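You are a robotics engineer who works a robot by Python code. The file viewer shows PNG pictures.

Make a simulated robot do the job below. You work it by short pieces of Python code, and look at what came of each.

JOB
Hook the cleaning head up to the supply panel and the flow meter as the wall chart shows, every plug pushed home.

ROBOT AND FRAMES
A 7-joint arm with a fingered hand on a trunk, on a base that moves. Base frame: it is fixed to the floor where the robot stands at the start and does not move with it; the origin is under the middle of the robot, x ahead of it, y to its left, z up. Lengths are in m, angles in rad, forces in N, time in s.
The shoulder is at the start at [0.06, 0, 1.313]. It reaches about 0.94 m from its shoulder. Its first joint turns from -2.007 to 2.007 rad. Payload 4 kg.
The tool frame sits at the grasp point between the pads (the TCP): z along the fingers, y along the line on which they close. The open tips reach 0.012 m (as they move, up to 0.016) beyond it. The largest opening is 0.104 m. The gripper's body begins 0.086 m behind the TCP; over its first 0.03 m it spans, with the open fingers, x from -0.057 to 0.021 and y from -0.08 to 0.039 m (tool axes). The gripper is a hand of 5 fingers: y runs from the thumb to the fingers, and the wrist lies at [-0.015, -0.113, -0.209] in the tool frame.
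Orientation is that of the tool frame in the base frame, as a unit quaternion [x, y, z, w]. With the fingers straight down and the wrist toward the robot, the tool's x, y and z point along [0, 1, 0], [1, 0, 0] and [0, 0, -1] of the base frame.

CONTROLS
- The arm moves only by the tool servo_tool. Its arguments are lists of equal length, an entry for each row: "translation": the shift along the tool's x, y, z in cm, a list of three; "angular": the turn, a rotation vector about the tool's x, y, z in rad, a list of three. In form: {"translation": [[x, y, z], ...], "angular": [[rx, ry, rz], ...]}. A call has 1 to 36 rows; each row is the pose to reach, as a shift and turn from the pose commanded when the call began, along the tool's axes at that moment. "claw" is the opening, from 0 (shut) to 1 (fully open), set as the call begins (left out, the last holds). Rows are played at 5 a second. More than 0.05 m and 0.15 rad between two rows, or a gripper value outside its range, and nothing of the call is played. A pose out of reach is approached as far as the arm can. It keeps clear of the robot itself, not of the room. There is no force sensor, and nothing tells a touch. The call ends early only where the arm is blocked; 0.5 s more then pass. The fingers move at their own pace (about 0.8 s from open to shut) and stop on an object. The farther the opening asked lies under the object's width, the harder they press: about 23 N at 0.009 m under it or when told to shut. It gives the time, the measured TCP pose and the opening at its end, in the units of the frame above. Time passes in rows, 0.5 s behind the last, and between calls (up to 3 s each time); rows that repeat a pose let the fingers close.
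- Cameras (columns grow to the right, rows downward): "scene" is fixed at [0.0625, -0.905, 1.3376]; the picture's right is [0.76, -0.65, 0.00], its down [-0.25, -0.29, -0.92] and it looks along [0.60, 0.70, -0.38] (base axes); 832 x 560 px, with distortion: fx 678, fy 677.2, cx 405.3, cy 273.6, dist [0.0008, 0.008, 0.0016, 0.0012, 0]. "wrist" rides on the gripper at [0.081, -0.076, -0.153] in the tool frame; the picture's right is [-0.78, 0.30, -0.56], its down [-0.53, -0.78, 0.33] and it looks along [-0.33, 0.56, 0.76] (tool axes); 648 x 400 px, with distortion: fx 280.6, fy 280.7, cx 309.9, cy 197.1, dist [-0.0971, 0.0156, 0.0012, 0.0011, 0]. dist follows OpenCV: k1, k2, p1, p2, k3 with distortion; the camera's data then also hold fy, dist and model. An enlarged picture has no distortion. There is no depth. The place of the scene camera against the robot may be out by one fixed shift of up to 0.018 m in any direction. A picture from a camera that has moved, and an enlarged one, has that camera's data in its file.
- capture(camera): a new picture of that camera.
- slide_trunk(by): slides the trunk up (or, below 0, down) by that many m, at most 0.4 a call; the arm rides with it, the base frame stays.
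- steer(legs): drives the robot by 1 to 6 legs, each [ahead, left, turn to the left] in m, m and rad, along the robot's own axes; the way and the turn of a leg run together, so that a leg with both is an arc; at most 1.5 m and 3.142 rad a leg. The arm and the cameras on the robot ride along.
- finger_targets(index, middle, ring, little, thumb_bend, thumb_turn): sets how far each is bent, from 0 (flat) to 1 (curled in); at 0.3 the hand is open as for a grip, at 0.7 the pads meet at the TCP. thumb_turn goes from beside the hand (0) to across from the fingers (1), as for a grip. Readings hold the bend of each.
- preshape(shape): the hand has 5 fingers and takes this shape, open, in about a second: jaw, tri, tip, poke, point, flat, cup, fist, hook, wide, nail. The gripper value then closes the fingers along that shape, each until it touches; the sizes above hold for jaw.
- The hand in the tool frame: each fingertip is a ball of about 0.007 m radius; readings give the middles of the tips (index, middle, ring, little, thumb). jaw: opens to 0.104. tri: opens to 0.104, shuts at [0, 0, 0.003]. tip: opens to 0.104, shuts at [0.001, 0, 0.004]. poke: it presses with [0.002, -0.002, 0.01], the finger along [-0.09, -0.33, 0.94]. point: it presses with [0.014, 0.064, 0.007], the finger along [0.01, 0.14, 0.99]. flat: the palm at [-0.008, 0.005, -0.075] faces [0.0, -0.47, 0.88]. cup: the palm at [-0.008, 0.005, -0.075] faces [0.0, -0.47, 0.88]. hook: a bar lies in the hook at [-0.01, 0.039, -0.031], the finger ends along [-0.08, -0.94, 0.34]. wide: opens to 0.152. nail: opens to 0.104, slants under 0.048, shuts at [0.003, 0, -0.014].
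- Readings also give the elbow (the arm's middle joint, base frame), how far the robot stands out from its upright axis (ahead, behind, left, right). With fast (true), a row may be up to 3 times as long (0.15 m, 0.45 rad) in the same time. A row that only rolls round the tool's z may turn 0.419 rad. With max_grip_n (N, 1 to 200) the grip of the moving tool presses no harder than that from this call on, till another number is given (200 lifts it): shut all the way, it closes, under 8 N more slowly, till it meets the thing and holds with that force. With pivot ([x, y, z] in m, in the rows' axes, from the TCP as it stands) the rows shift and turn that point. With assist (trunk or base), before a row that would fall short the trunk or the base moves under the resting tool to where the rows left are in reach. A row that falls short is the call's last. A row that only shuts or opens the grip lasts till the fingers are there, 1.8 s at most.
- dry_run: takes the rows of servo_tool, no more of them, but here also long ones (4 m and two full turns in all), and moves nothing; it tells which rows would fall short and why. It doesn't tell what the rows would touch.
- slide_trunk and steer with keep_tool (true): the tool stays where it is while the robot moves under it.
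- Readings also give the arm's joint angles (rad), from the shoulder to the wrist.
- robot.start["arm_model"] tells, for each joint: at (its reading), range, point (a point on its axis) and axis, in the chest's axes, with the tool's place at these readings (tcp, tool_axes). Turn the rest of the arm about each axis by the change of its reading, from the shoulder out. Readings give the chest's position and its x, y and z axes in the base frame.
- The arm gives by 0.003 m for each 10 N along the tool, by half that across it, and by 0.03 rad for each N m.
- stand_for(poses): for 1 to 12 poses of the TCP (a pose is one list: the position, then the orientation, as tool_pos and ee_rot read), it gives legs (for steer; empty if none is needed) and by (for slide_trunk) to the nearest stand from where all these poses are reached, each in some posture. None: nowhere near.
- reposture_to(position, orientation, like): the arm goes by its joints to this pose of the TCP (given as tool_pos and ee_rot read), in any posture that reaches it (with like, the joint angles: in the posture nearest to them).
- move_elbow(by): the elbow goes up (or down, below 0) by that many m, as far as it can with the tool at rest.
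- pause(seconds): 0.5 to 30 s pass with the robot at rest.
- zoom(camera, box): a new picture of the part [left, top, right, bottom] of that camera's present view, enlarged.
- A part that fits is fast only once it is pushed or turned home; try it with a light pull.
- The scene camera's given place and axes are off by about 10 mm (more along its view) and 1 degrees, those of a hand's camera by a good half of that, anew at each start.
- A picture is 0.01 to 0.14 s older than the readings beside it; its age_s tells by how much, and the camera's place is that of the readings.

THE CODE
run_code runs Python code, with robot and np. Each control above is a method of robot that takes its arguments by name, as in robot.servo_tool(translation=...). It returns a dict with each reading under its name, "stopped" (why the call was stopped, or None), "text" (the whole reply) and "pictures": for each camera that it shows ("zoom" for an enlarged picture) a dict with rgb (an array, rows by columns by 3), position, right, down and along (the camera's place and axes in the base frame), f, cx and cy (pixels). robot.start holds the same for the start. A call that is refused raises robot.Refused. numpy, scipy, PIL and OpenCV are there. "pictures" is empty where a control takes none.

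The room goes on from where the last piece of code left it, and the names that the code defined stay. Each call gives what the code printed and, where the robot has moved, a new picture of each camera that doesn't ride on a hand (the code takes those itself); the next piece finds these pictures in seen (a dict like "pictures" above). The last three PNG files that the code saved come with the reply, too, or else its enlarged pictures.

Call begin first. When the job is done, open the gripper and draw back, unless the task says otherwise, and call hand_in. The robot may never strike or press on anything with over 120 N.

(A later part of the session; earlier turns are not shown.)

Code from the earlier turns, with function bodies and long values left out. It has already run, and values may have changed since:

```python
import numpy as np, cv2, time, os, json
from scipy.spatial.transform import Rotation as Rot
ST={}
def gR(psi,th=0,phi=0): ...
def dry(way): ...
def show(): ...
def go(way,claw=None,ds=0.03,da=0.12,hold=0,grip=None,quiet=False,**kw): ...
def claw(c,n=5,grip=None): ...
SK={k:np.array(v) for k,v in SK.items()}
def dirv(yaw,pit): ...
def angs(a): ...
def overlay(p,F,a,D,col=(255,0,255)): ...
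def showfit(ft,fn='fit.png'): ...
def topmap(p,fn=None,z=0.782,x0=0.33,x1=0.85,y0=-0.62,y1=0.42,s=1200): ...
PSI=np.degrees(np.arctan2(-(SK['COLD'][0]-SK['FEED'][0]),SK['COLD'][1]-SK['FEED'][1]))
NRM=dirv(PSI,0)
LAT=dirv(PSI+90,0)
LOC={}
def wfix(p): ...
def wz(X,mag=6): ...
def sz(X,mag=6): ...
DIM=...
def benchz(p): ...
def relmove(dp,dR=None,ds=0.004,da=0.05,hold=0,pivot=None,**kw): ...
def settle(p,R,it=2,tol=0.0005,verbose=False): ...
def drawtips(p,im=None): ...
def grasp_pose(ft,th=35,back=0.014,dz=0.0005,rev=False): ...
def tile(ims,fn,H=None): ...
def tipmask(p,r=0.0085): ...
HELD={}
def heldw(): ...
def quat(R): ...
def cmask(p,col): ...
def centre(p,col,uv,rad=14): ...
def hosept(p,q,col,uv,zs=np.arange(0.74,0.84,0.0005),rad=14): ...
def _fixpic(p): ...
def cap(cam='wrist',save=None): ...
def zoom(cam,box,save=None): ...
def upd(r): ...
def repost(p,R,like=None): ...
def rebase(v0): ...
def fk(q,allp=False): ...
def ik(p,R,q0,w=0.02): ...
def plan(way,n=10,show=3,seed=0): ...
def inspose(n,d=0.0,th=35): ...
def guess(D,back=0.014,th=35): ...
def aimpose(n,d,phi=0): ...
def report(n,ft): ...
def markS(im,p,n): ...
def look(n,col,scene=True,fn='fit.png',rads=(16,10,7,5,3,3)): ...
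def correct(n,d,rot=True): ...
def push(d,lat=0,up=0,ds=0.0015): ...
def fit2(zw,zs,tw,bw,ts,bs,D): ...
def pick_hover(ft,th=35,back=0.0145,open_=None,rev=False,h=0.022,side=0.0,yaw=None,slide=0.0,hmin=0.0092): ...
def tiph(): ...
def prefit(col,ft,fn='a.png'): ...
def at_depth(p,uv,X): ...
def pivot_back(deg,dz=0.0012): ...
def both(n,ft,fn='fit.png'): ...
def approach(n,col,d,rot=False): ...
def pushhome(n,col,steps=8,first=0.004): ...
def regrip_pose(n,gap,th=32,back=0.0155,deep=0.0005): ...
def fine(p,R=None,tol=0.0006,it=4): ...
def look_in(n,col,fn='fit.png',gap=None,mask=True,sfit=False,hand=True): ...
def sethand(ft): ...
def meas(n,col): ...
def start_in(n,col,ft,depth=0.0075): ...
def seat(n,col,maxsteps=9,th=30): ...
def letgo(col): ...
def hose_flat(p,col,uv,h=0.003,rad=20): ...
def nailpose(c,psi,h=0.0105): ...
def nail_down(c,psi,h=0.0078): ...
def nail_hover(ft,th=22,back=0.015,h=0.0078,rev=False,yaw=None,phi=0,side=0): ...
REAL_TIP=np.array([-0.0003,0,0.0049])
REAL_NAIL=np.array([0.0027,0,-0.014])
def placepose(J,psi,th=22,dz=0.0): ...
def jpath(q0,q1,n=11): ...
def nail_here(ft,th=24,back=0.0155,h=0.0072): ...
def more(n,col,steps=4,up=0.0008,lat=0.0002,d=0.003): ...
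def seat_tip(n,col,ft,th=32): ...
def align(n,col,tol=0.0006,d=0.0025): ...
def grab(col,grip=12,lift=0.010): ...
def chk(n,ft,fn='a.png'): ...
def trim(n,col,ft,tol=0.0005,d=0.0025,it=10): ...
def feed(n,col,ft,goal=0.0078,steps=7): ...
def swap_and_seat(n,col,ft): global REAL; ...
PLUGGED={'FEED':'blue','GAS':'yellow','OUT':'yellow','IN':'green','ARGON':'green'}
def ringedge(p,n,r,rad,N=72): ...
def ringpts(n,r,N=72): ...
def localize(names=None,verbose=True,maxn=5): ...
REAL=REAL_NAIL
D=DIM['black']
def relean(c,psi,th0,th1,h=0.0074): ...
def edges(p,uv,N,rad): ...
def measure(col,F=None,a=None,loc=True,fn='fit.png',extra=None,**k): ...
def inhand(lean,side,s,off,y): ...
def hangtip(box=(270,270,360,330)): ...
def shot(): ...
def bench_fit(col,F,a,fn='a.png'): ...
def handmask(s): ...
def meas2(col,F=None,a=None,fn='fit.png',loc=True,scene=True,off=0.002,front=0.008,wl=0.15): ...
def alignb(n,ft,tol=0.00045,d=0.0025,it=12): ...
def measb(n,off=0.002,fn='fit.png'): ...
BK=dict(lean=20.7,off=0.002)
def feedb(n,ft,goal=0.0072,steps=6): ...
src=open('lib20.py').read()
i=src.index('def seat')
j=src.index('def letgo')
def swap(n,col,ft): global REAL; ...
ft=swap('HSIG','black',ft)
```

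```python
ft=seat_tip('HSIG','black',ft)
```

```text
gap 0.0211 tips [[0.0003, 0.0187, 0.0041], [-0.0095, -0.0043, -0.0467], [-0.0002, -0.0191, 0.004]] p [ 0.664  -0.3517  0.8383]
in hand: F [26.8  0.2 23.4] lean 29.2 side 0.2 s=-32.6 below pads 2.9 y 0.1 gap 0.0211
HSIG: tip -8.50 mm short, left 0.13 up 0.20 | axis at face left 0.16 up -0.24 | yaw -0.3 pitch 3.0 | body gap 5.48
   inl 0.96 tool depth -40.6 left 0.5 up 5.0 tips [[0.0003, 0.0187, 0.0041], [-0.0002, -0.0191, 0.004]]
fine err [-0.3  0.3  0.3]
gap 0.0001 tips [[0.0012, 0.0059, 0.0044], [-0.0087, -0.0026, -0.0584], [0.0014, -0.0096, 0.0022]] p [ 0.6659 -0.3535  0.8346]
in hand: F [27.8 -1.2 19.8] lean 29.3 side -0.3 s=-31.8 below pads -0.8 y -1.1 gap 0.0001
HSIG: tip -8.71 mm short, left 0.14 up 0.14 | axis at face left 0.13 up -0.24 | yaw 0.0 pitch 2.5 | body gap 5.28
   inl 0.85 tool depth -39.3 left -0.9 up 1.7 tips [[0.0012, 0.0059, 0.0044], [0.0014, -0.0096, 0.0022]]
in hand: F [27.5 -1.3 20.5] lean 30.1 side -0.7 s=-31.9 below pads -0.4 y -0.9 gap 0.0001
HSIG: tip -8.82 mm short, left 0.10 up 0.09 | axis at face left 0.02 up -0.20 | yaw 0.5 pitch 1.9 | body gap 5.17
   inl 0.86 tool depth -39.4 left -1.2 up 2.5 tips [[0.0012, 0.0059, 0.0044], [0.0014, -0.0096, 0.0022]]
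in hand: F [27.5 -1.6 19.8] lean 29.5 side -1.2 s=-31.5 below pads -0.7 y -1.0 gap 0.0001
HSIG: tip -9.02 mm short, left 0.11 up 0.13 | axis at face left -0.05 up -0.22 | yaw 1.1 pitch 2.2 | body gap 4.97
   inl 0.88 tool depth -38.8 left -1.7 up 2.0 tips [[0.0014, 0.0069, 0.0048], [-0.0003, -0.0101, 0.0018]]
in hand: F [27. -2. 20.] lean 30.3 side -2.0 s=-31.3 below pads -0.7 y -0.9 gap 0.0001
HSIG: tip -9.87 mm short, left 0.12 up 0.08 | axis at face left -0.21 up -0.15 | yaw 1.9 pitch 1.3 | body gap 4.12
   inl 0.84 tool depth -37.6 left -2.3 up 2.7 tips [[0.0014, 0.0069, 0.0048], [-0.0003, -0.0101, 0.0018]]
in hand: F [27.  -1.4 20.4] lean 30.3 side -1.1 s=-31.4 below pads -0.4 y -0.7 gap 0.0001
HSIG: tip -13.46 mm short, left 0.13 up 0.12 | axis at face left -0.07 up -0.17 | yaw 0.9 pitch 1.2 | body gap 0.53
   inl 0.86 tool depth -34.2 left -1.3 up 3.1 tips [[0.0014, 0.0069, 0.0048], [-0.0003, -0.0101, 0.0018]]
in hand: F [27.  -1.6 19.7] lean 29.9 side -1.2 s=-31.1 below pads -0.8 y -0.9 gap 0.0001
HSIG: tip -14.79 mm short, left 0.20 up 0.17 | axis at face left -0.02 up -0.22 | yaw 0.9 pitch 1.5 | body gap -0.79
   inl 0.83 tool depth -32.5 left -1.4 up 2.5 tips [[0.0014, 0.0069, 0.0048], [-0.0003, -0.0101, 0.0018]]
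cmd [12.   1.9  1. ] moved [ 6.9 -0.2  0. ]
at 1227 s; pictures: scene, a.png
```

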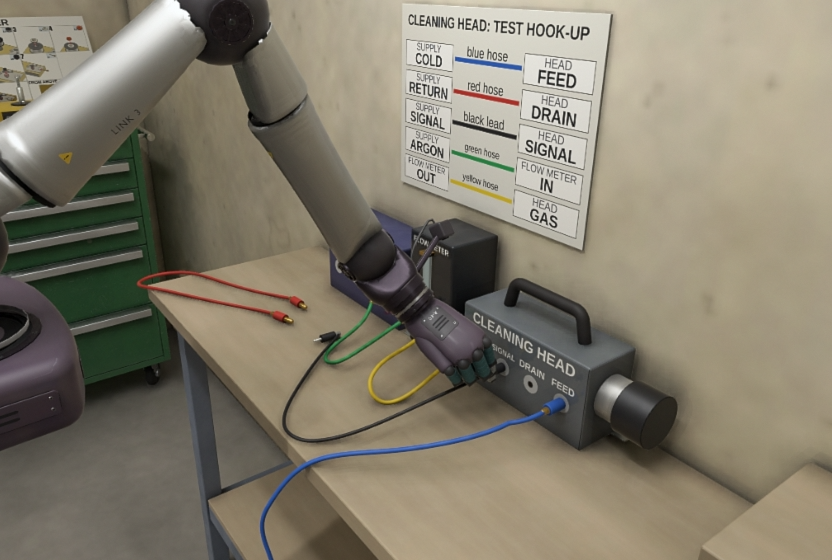

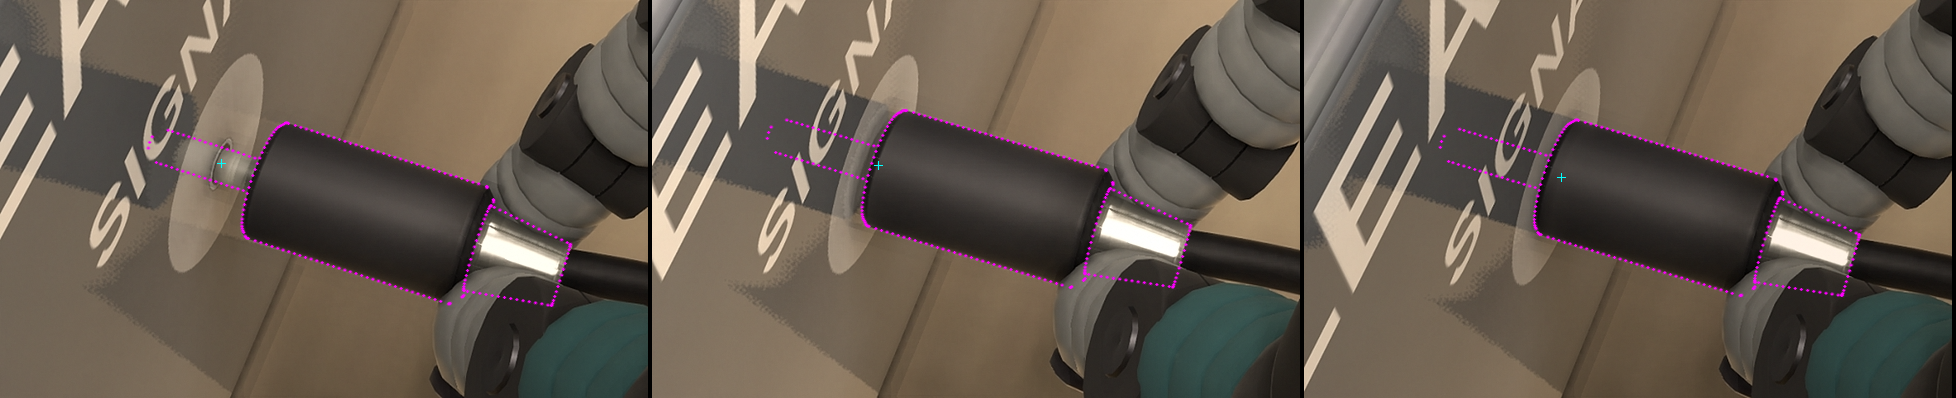

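```python
letgo('black');relmove(-NRM*0.02+[0,0,0.015],ds=0.01,hold=2)
ft=look_in('HSIG','black',gap=0,mask=False,hand=False,sfit=True)
upd(robot.preshape(shape='nail'));REAL=REAL_NAIL
way=[(np.array([0.58,-0.25,0.90]),gR(0,22)),(np.array([0.565,-0.08,0.85]),gR(15,12))]
go(way,claw=0.2,ds=0.025,hold=2);show()
w=localize(); X=np.array([0.60,-0.055,0.786]); zy=wz(X,2.5); sy=sz(X,7)
tile([zy['rgb'],sy['rgb']],'a.png');topmap(cap('scene'),'map.png');
```

```text
gap 0.0244 tips [[0.0, 0.0186, 0.0042], [-0.0085, -0.0034, -0.0472], [0.0002, -0.0195, 0.0033]] p [ 0.6734 -0.3515  0.8363]
HSIG: tip -14.65 mm short, left 0.01 up 0.05 | axis at face left 0.03 up 0.03 | yaw -0.1 pitch 0.1 | body gap -0.65
   inl 0.95 tool depth -59.0 left 0.0 up 59.4 tips [[0.0, 0.0186, 0.0042], [0.0002, -0.0195, 0.0033]]
at [ 0.5642 -0.0813  0.8517] err mm [ 0.8  1.3 -1.7] rot deg [-0.16  0.02 -0.02] gap 0.0209
p [ 0.5642 -0.0813  0.8517] gap 0.0209 q [-0.068, 0.787, 0.421, 1.909, 1.789, -0.988, -0.309] elbow [0.3557, -0.1292, 1.3525]
loc {'SSIG': 71, 'ARGON': 56, 'IN': 57, 'OUT': 56, 'DRAIN': 72} d [ 0.22  0.68  0.76 -0.51 -0.2   0.09] sd [0.18 0.11 0.17] tool [ 0.5647 -0.0815  0.8517] vs reading [ 0.5 -0.1 -0.1]
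at 1238 s; pictures: scene, fit.png, a.png, map.png
```

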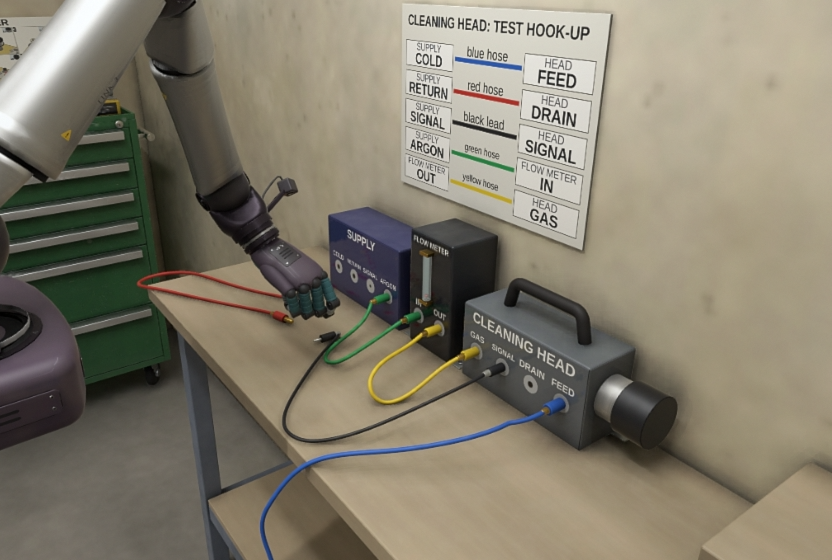

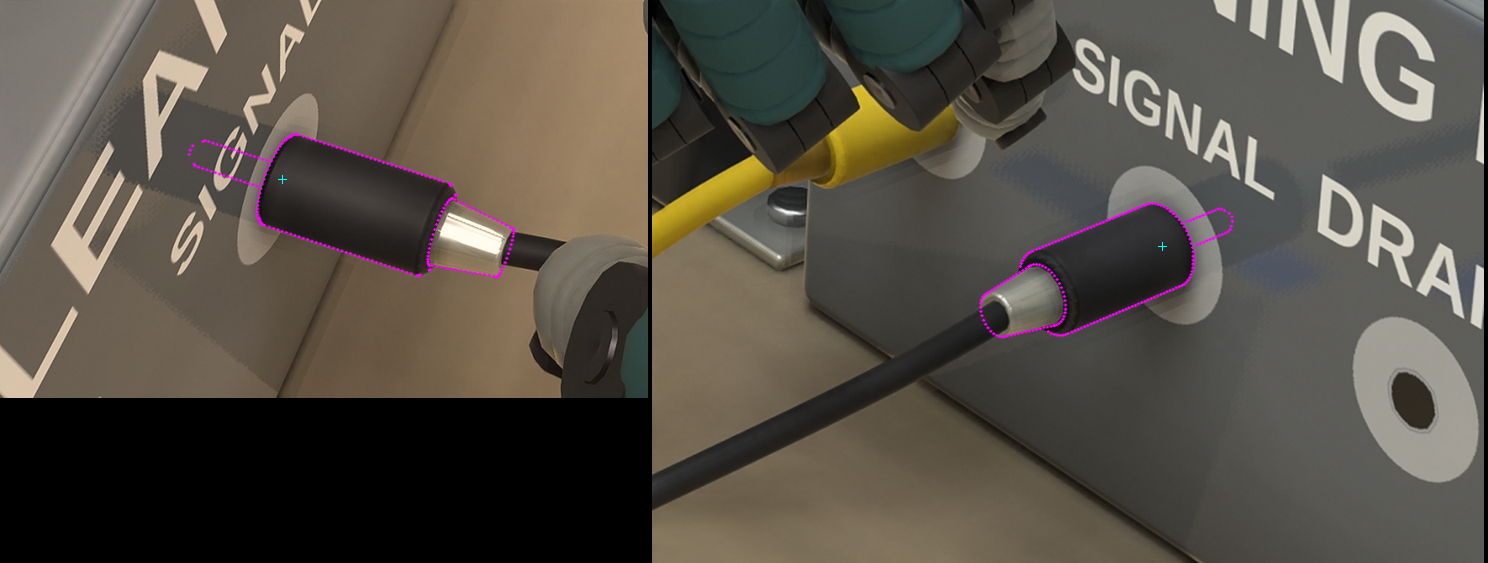

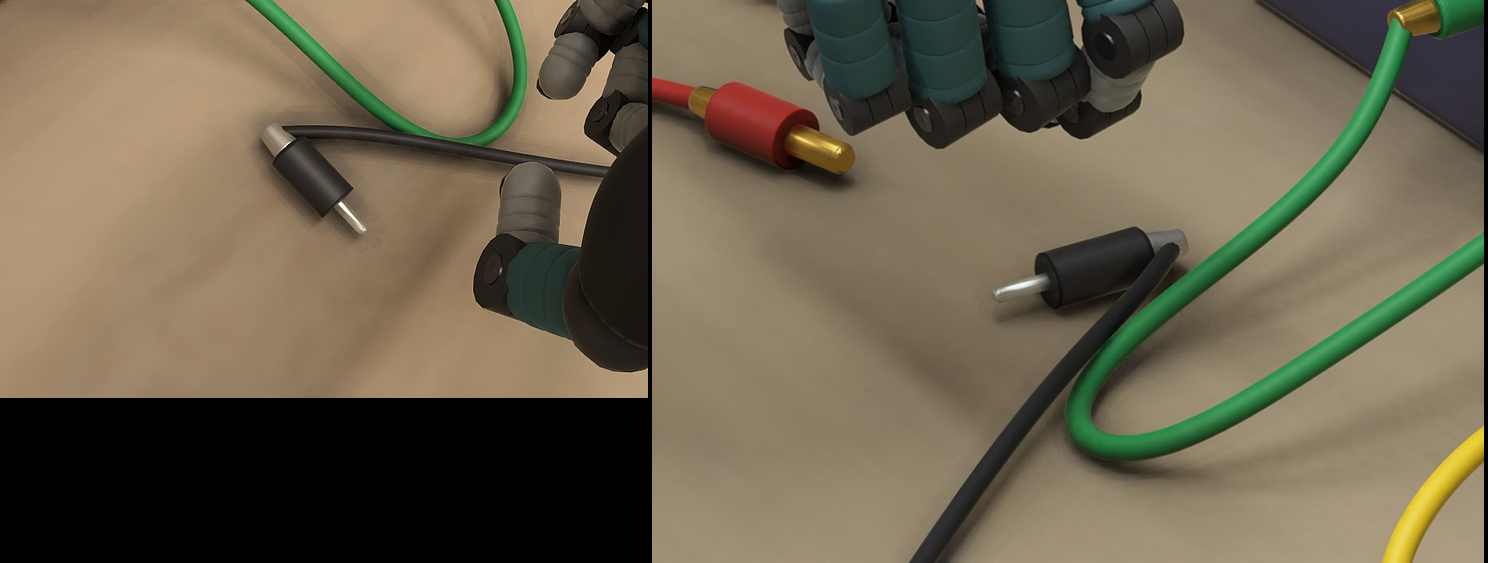

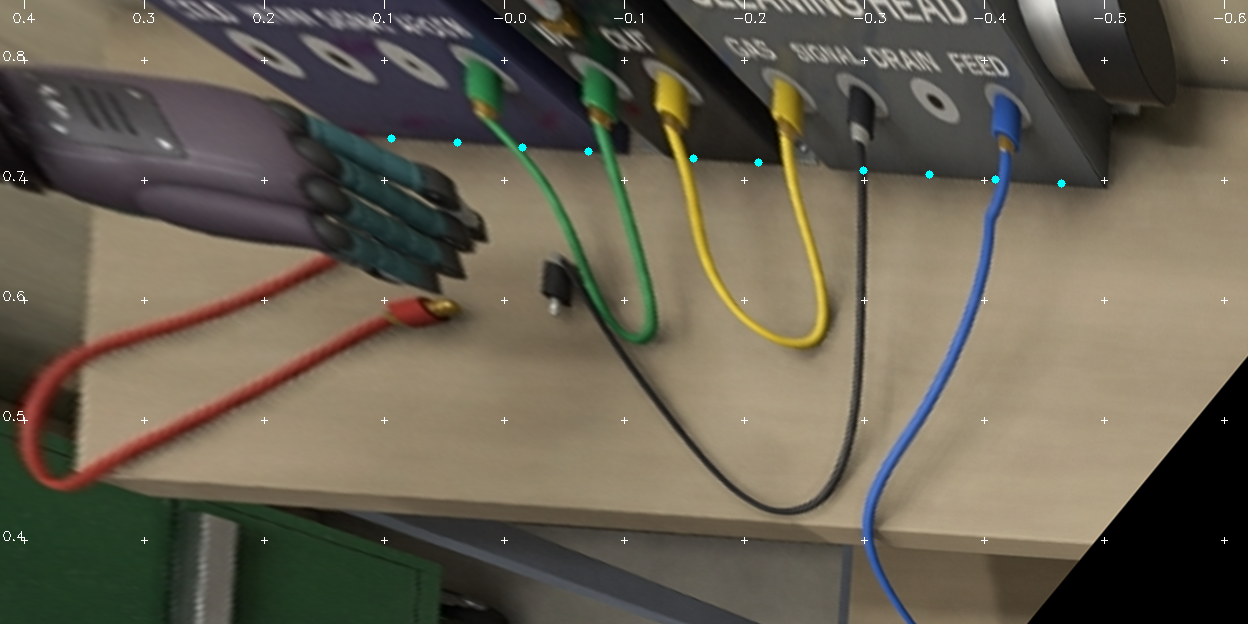

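```python
fk1=fit2(zy,sy,(364,232),(268,130),(994-652,296),(1184-652,238),D)
y_=angs(fk1['a'])[0]
for uv in [(340,131),(380,135),(420,143),(470,151)]:
    X=hosept(zy,sy,'black',uv,zs=np.arange(0.775,0.80,0.0005),rad=9)
    print(X,'along %.1f left %.1f'%((X-fk1['F'])@dirv(y_,0)*1e3,(X-fk1['F'])@dirv(y_+90,0)*1e3))
upd(robot.preshape(shape='tip'));REAL=REAL_TIP;claw(0.19,n=5)
showfit(fk1)
```

```text
tri [ 0.2  0.7 49.5]
F [ 0.5972 -0.0499  0.7853] yaw,pitch [172.9  -0.1] D [ 6.93 26.05  1.97 14.  ] inl [(0, 'pin', 18, 47), (0, 'body', 117, 133), (1, 'pin', 9, 44), (1, 'body', 96, 135)] sd [0.07 0.07 0.1  0.14 0.15] shifts [ 0.08 -0.05  0.01 -0.08  0.05 -0.01]
[ 0.6124 -0.066   0.796 ] along -17.1 left 14.1
[ 0.6007 -0.0728  0.8   ] along -6.3 left 22.3
[ 0.5889 -0.0839  0.7895] along 4.0 left 34.8
[ 0.5719 -0.094   0.789 ] along 19.7 left 46.9
gap 0.0187 tips [[-0.0002, 0.0171, 0.0034], [-0.0085, -0.0034, -0.0472], [-0.0001, -0.0179, 0.003]] p [ 0.5645 -0.0806  0.8503]
at 1241 s; pictures: scene, fit.png
```

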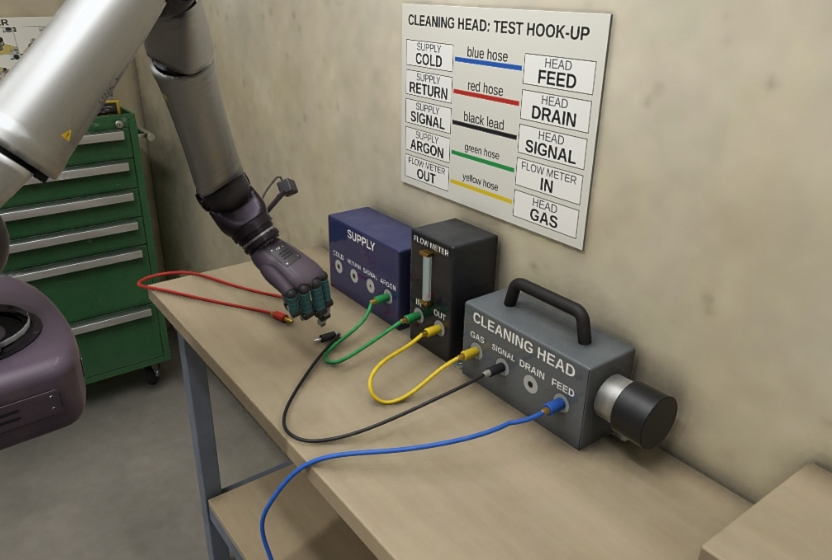

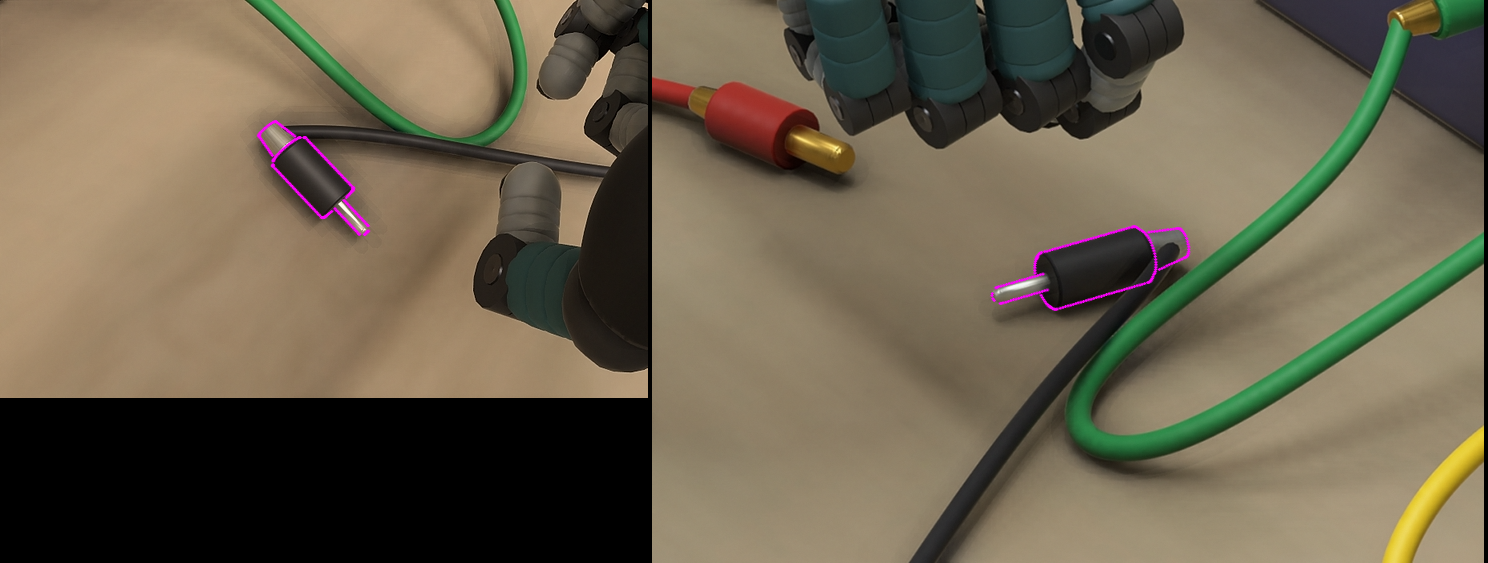

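```python
gp,R=pick_hover(fk1,th=15,open_=0.19,back=-0.008,hmin=0.0095,rev=True,side=-0.002)
Jk=fk1['F']-fk1['a']*0.036
wv=[]
for dg in (-12,-24,-36,-46):
    Q_=Rot.from_euler('z',dg,degrees=True).as_matrix();p=ST['p']-Jk;wv.append((Jk+Q_@p,Rot.from_euler('z',dg*0.6,degrees=True).as_matrix()@R))
go(wv,ds=0.004,da=0.05,hold=2)
relmove([0,0,0.035],ds=0.008,hold=2)
w=localize(); X=Jk+[-0.012,0.015,0]; zy=wz(X,3); sy=sz(X,8)
tile([zy['rgb'],sy['rgb']],'a.png')
```

```text
at [ 0.5897 -0.0464  0.8134] err mm [-1.6 -0.3  0.1] rot deg [-0.03 -0.15  0.08] gap 0.0187
hover err [  0.7  -0.4 -11.6]
low err [-0.5 -0.4 -3.6]
down err [ 0.9 -0.4 -0.7] gap 0.0188 tip heights [10.2 11.4]
at [ 0.6075 -0.0166  0.7923] err mm [-0.3  1.6  0.9] rot deg [-0.09 -0.05 -0.3 ] gap 0.0234
loc {'SSIG': 67, 'ARGON': 57, 'IN': 58, 'OUT': 41} d [-0.73  0.13 -0.07  0.1   0.19 -0.3 ] sd [0.14 0.12 0.18] tool [ 0.6078 -0.0156  0.8266] vs reading [-1.3 -0.1 -0.4]
at 1251 s; pictures: scene, a.png
```

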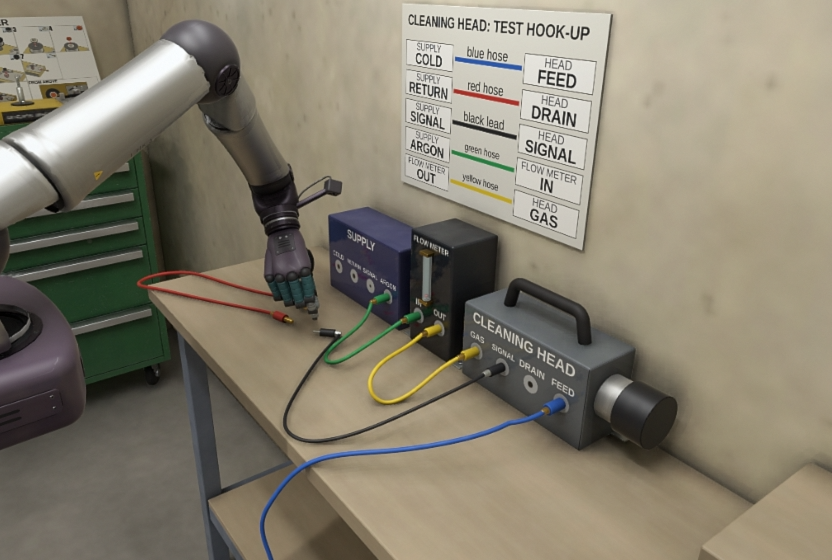

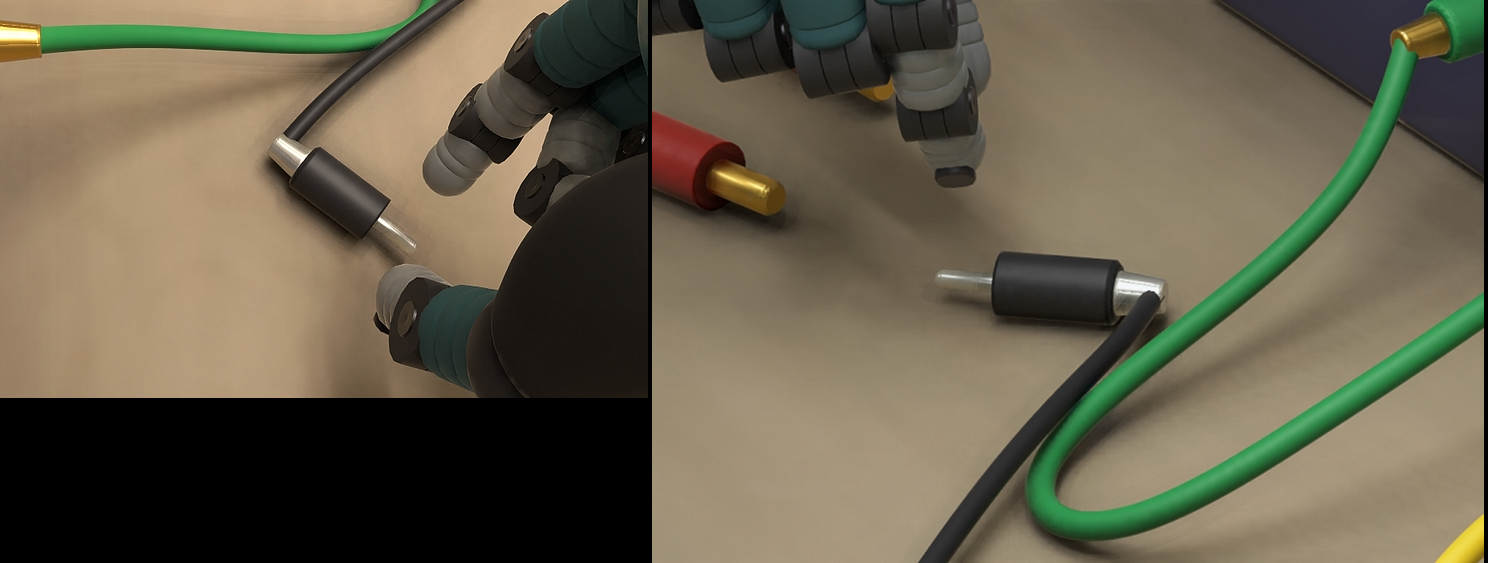

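```python
fk1=fit2(zy,sy,(415,247),(277,146),(937-652,277),(1164-652,300),D)
gp,R=pick_hover(fk1,th=15,open_=0.2,back=0.012,hmin=0.0088,rev=True)
f=bench_fit('black',fk1['F'],fk1['a'],fn='b.png')
def revplace(J,psi,th=15,dz=0.0):
    R=gR(psi-180,th);D=HELD['D'];Jt=HELD['F']-HELD['a']*(D[1]+0.010);ct=HELD['F']-HELD['a']*D[1]/2
    p=np.array([J[0],J[1],0.0])-R@Jt;p[2]=benchz(p)+D[0]+dz-(R@ct)[2];return p,R
wv=[revplace((0.60,-0.03),115,dz=0.006),revplace((0.565,-0.012),90,dz=0.006)]
print(dry(wv)['text'][:200])
```

```text
tri [ 0.3  0.3 48.9]
F [ 0.6099 -0.0294  0.7852] yaw,pitch [131.1  -0. ] D [ 6.93 26.05  1.97 14.  ] inl [(0, 'pin', 22, 41), (0, 'body', 126, 142), (1, 'pin', 23, 37), (1, 'body', 81, 117)] sd [0.08 0.08 0.09 0.14 0.12] shifts [ 0.12 -0.09 -0.02 -0.12  0.09  0.02]
at [ 0.6144 -0.0384  0.8117] err mm [2.5 1.1 1.2] rot deg [0.05 0.13 0.11] gap 0.0191
hover err [ -1.   -0.5 -12.4]
low err [ 0.2  0.4 -4. ]
down err [ 0.5 -0.2 -1.6] gap 0.0192 tip heights [10.3 10.8]
in hand: F [-11.3   0.1   4. ] lean -165.0 side 1.9 s=-10.8 below pads -2.0 y -0.3 gap 0.0192
inl 0.37 [ 0.6098 -0.0297  0.7857] [132.9   0. ]
every row is in reach
fingertips at the last pose, as now bent (base frame): [[0.545, 0.014, 0.794], [0.565, 0.036, 0.841], [0.569, 0.054, 0.844], [0.57, 0.067, 0.848], [0.58, 0.014, 0.795]]
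at 1256 s; pictures: scene, b.png
```

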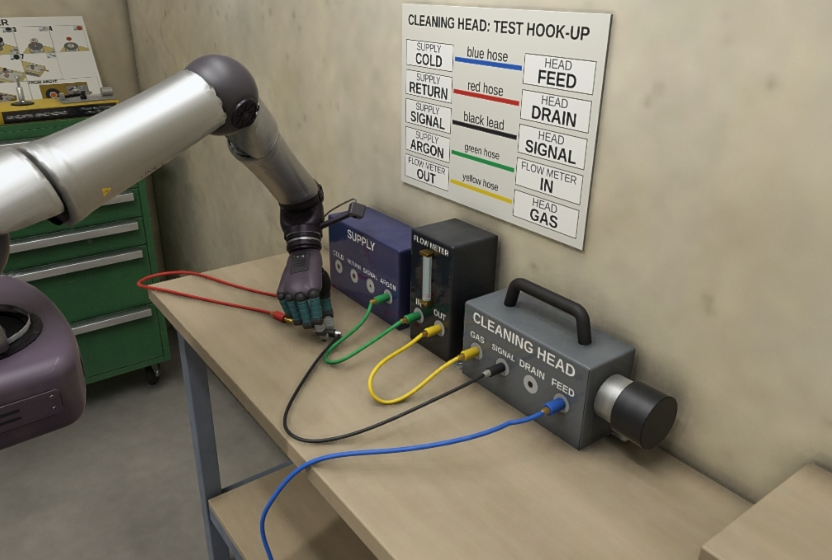

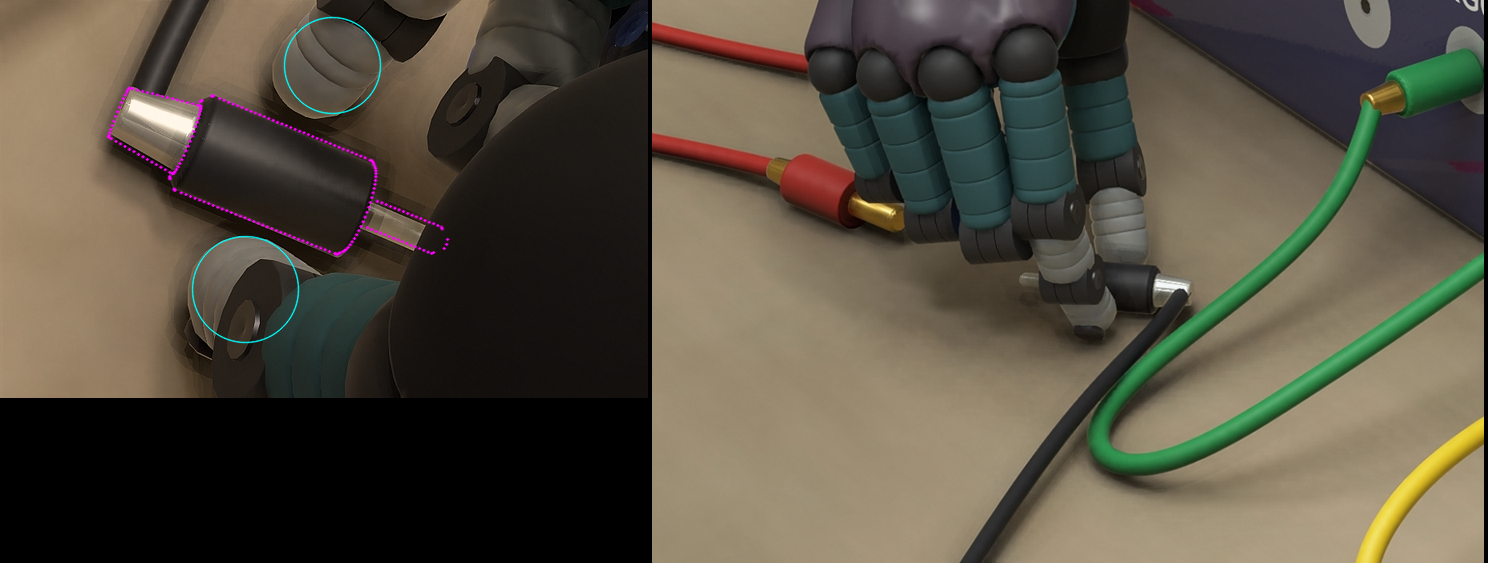

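```python
claw(0,n=8,grip=6);relmove([0,0,0.006],hold=1)
go(wv,ds=0.006,da=0.06,hold=2)
localize(verbose=False,maxn=3);p,R=revplace((0.565,-0.012),90,dz=0.0003);relmove([0,0,p[2]-LOC['tp'][2]],ds=0.003,hold=2)
claw(0.2,n=5);relmove([0,0,0.06],ds=0.012,hold=1)
way=[(np.array([0.54,-0.02,0.89]),gR(-30,15)),(np.array([0.54,-0.03,0.89]),gR(30,20)),(np.array([0.565,-0.035,0.835]),gR(80,24))]
t=dry(way)['text'];print(t[:300])
if t.startswith('every'):
    go(way[:2],ds=0.02,quiet=True);upd(robot.preshape(shape='nail'));REAL=REAL_NAIL
    go(way[2],claw=0.225,ds=0.02,hold=2);show()
    w=localize(); X=np.array([0.565,0.012,0.786]); zy=wz(X,3); sy=sz(X,8)
    tile([zy['rgb'],sy['rgb']],'a.png')
topmap(cap('scene'),'map.png');
```

```text
gap 0.0072 tips [[0.0018, 0.0101, 0.004], [-0.0077, -0.0031, -0.0577], [-0.0002, -0.0142, 0.0032]] p [ 0.6172 -0.036   0.7922]
at [0.5635 0.0124 0.7997] err mm [ 0.3  1.8 -1.2] rot deg [ 0.11 -0.38 -0.42] gap 0.0087
gap 0.0205 tips [[-0.0008, 0.018, 0.0038], [-0.0086, -0.0031, -0.0478], [0.001, -0.0187, 0.0029]] p [0.5624 0.0111 0.7938]
every row is in reach
fingertips at the last pose, as now bent (base frame): [[0.58, -0.033, 0.834], [0.553, -0.058, 0.878], [0.547, -0.075, 0.879], [0.544, -0.087, 0.88], [0.544, -0.027, 0.835]]
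at [ 0.5678 -0.0324  0.8348] err mm [-2.8 -2.6  0.2] rot deg [ 0.16  0.14 -0.16] gap 0.0242
p [ 0.5678 -0.0324  0.8348] gap 0.0242 q [0.508, 0.93, 0.705, 2.124, 0.358, -0.515, -0.305] elbow [0.3532, -0.283, 1.313]
loc {'SSIG': 72, 'ARGON': 57, 'RET': 72, 'COLD': 72, 'GAS': 57} d [ 0.26  0.46  0.73 -0.4  -0.43 -0.57] sd [0.16 0.16 0.19] tool [ 0.5686 -0.0333  0.8347] vs reading [ 0.8 -0.9 -0.1]
at 1275 s; pictures: scene, a.png, map.png
```

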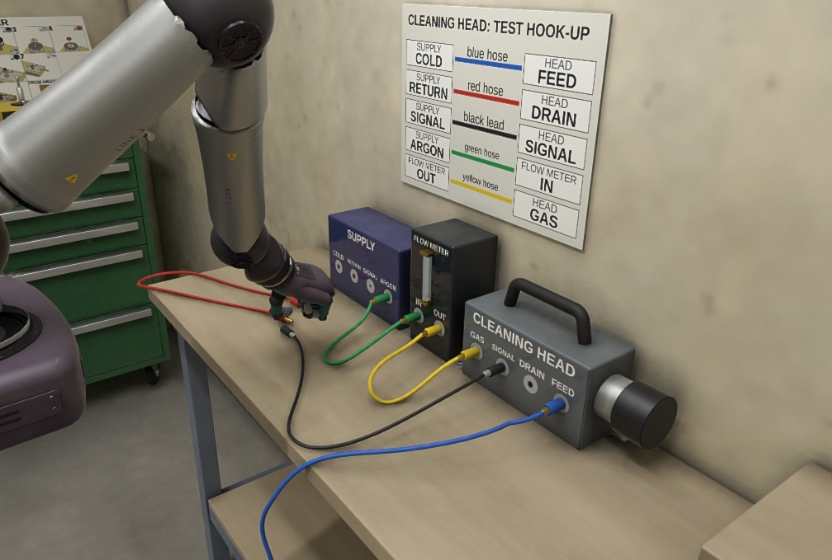

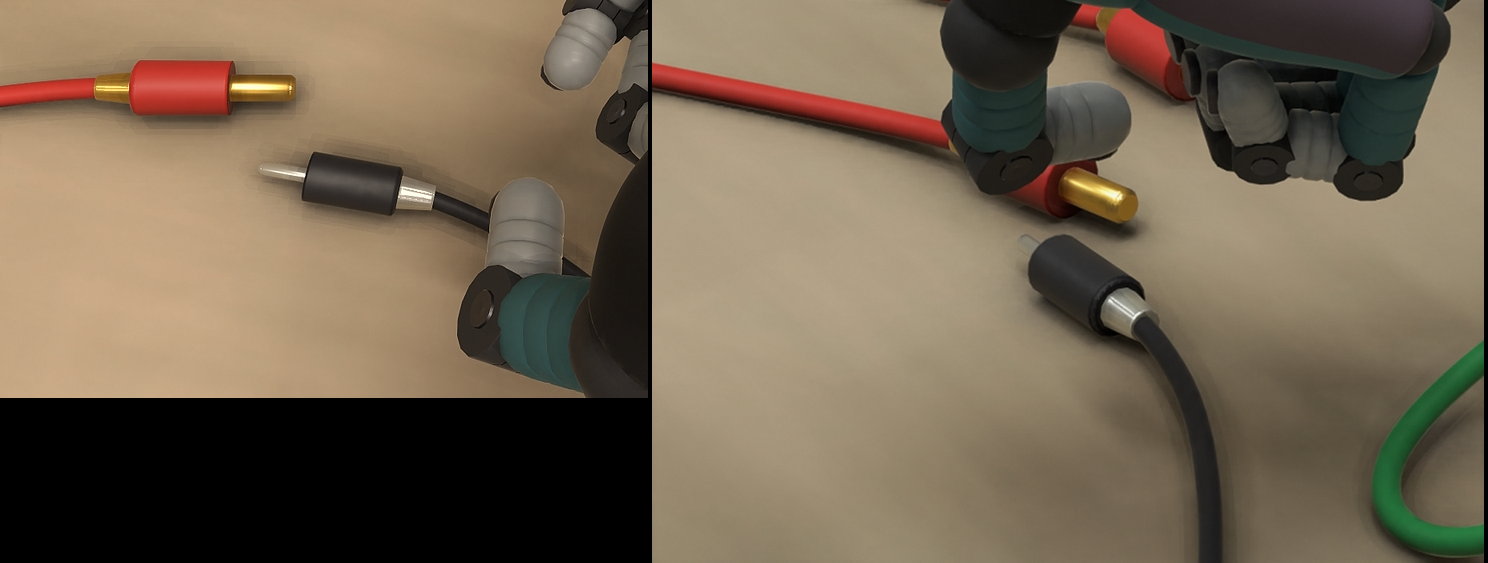

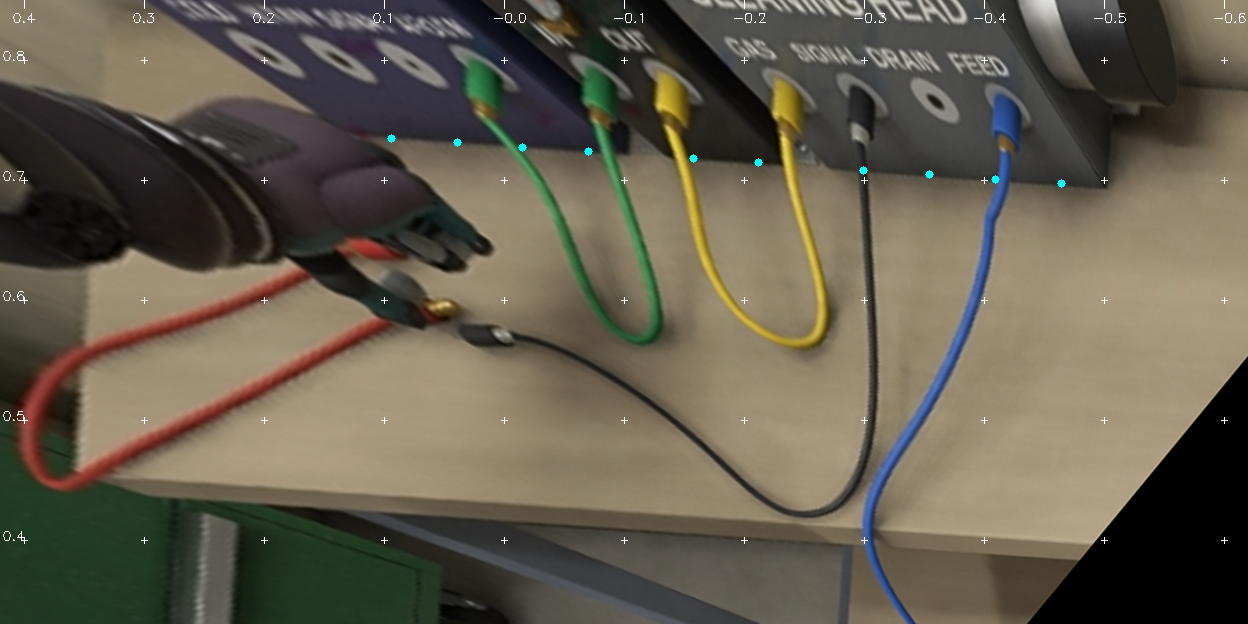

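```python
fk1=fit2(zy,sy,(260,169),(434,198),(1023-652,240),(1146-652,320),D)
p,R=nail_hover(fk1,th=26,back=0.016,h=0.007)
f=bench_fit('black',fk1['F'],fk1['a']);show()
```

```text
tri [ 0.2  0.2 49.5]
F [0.5672 0.0212 0.7854] yaw,pitch [90.6  0.4] D [ 6.9299 26.05    1.97   14.    ] inl [(0, 'pin', 27, 39), (0, 'body', 113, 113), (1, 'pin', 12, 22), (1, 'body', 87, 117)] sd [0.08 0.09 0.12 0.14 0.21] shifts [ 0.11 -0.05  0.02 -0.11  0.05 -0.02]
hover err [ -1.2   1.6 -11.2]
low err [-0.1 -1.  -6.9]
tip heights [ 9.  10.4] err [ 0.9 -0.3 -1.9] gap 0.0242
in hand: F [13.5  0.8 -6.4] lean 25.7 side 2.9 s=-13.0 below pads 2.1 y 0.2 gap 0.0242
inl 0.45 [0.5673 0.02   0.7857] [87.5  0. ]
p [0.5656 0.0096 0.7733] gap 0.0242 q [0.476, 1.178, 0.702, 2.005, 0.147, -0.508, -0.36] elbow [0.3955, -0.2952, 1.238]
at 1281 s; pictures: scene, a.png
```

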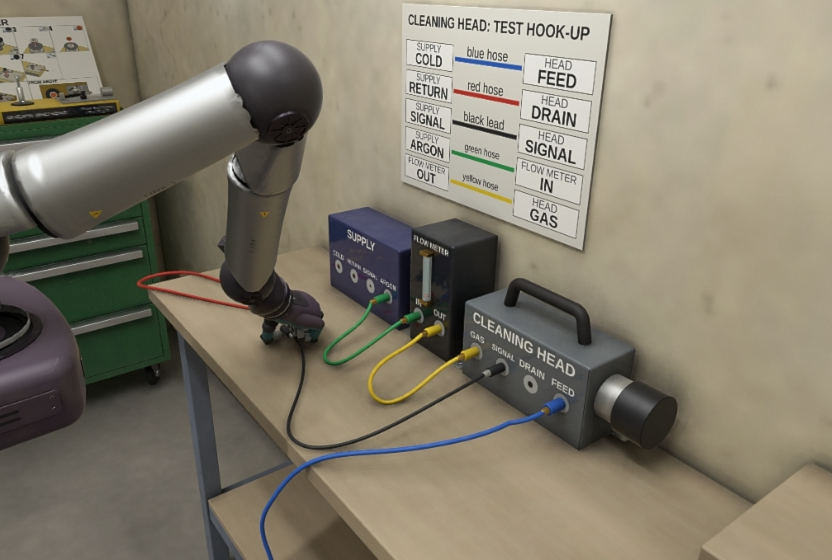

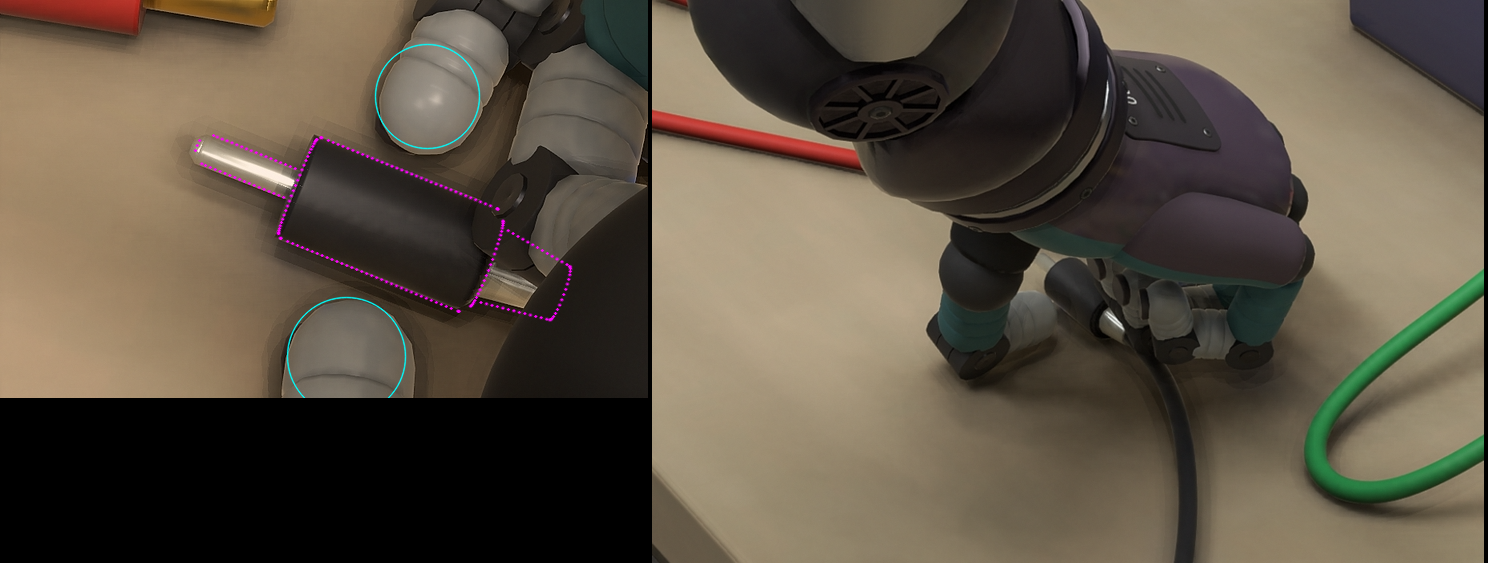

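```python
relmove([0,-0.002,0.0003],hold=1)
claw(0,n=8,grip=5);relmove([0,0,0.016],hold=2,max_grip_n=12)
localize(verbose=False,maxn=4);F,a=inhand(24,1,0.0145,0.002,-0.0015);ft=meas2('black',F,a,loc=False,scene=False,fn='b.png')
if ST['r']['finger_gap']>0.004:
    wv=[(np.array([0.585,-0.005,0.802]),gR(45,24)),(np.array([0.62,-0.008,0.818]),gR(0,24)),(np.array([0.66,-0.012,0.822]),gR(-24,24))]
    t=dry(wv)['text'];print(t[:200])
    if t.startswith('every'):
        go(wv,ds=0.006,da=0.06,hold=2);show();ft=meas2('black')
```

```text
gap 0.0099 tips [[0.0027, 0.0109, -0.0145], [-0.0093, -0.0028, -0.0566], [0.0034, -0.0139, -0.0164]] p [0.5653 0.0088 0.7729]
in hand: F [15.5 -2.2 -7.5] lean 18.9 side -3.2 s=-14.3 below pads 2.0 y -1.4 gap 0.0079
every row is in reach
fingertips at the last pose, as now bent (base frame): [[0.652, -0.019, 0.835], [0.63, 0.005, 0.871], [0.615, 0.013, 0.871], [0.603, 0.02, 0.871], [0.661, 0.003, 0.837]]
at [ 0.6622 -0.0118  0.8207] err mm [-2.2 -0.2  1.3] rot deg [-0.29 -0.1   0.04] gap 0.0084
p [ 0.6622 -0.0118  0.8207] gap 0.0084 q [-0.068, 1.346, 0.857, 1.162, 1.7, -1.674, 0.079] elbow [0.4482, -0.1245, 1.1822]
in hand: F [15.8 -2.9 -8.1] lean 18.3 side -4.5 s=-14.5 below pads 1.5 y -1.7 gap 0.0084
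at 1293 s; pictures: scene, b.png, fit.png
```

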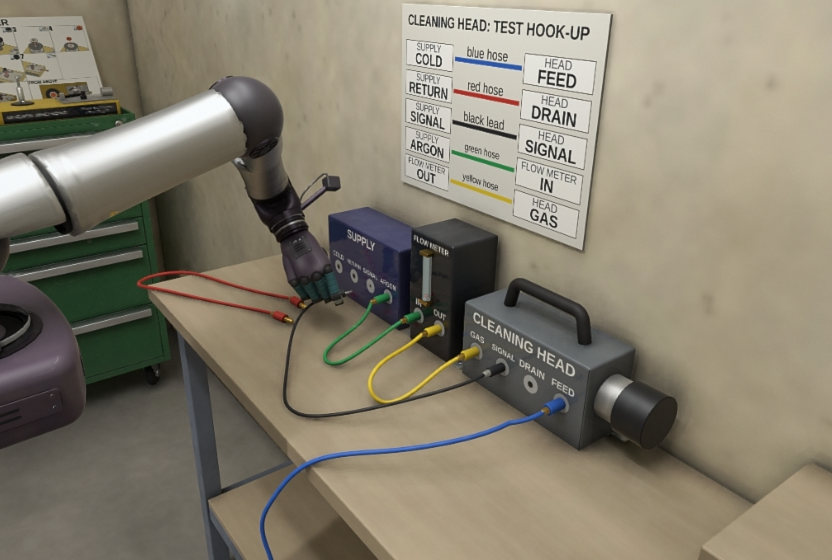

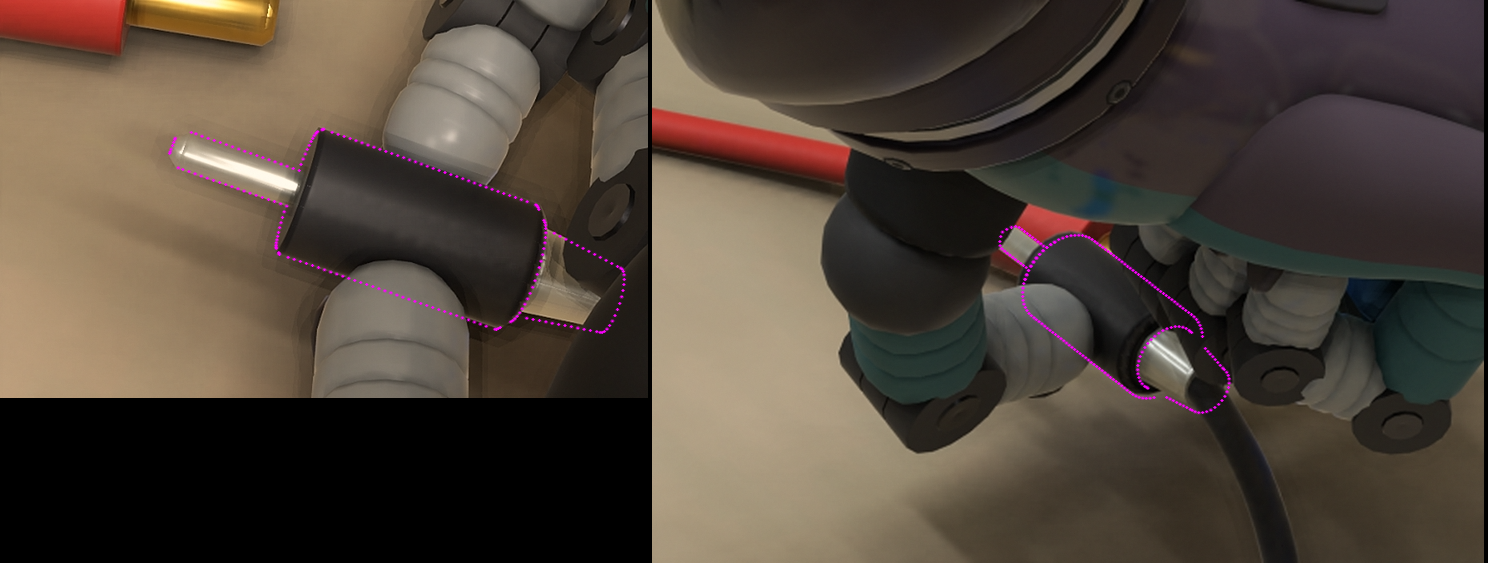

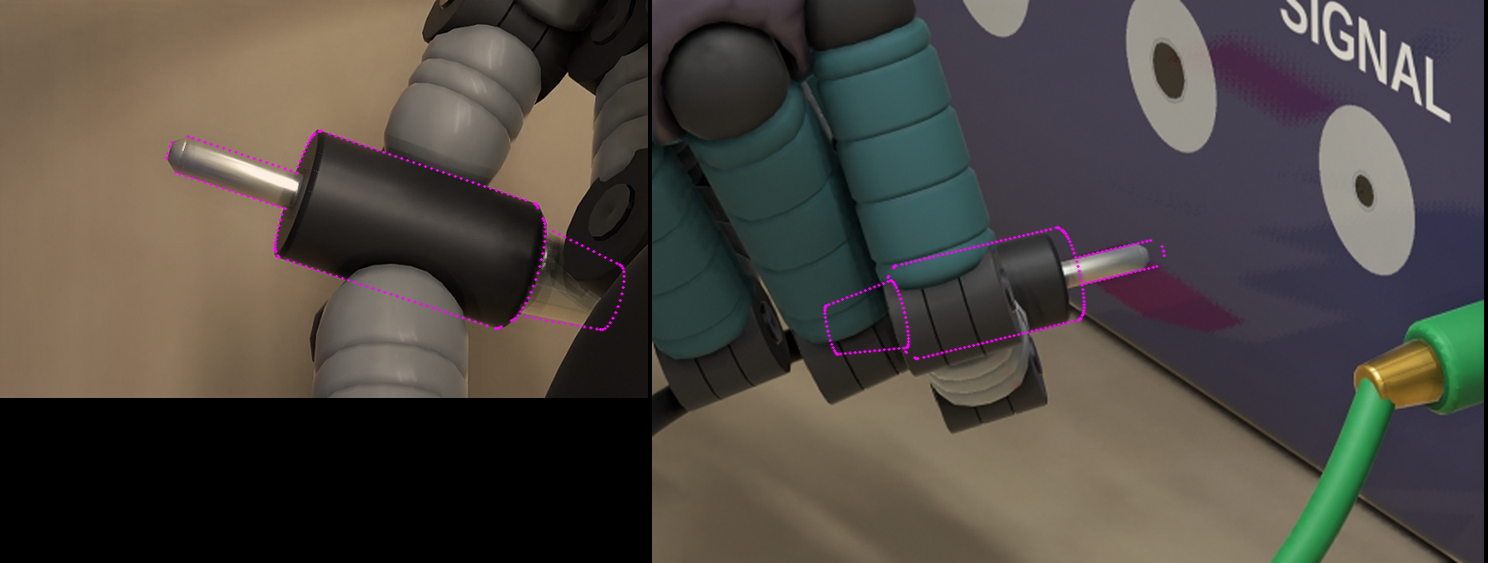

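```python
print(LOC['inl'])
def aim2(n,d,dp=0.0,dy=0.0):
    p,R=aimpose(n,d);tip=p+R@(HELD['F']+HELD['a']*HELD['D'][3])
    Q_=Rot.from_euler('z',dy,degrees=True).as_matrix()@Rot.from_rotvec(-LAT*np.radians(dp)).as_matrix();R2=Q_@R
    return tip-R2@(HELD['F']+HELD['a']*HELD['D'][3]),R2
pa,Ra=aim2('SSIG',0.014,3.5,2.0);print(angs(Ra@HELD['a']))
upd(robot.move_elbow(by=0.08))
go((pa,Ra),ds=0.005,da=0.05,hold=2);show()
ft=meas2('black',off=0.0018);print(LOC['inl']);report('SSIG',ft)
```

```text
{'RET': 0, 'SSIG': 0, 'ARGON': 10, 'GAS': 15}
(np.float64(-1.8776125744674428), np.float64(3.4999999999999982))
NOTE: out of reach, approached as far as the arm can: row 1
at [ 0.6856 -0.0147  0.821 ] err mm [ 1.9 -1.1 -1.7] rot deg [-0.23 -0.08 -0.13] gap 0.0079
p [ 0.6856 -0.0147  0.821 ] gap 0.0079 q [-0.3, 1.124, 0.295, 1.264, 2.035, -1.206, -0.225] elbow [0.4092, -0.0526, 1.253]
in hand: F [16.1 -2.7 -7.9] lean 18.4 side -2.8 s=-14.7 below pads 1.6 y -2.0 gap 0.0079
{'RET': 72, 'SSIG': 69, 'ARGON': 58, 'GAS': 18}
SSIG: tip 15.67 mm short, left -0.11 up 1.65 | axis at face left -0.03 up 2.58 | yaw 0.3 pitch 3.4 | body gap 29.65
at 1297 s; pictures: scene, fit.png
```

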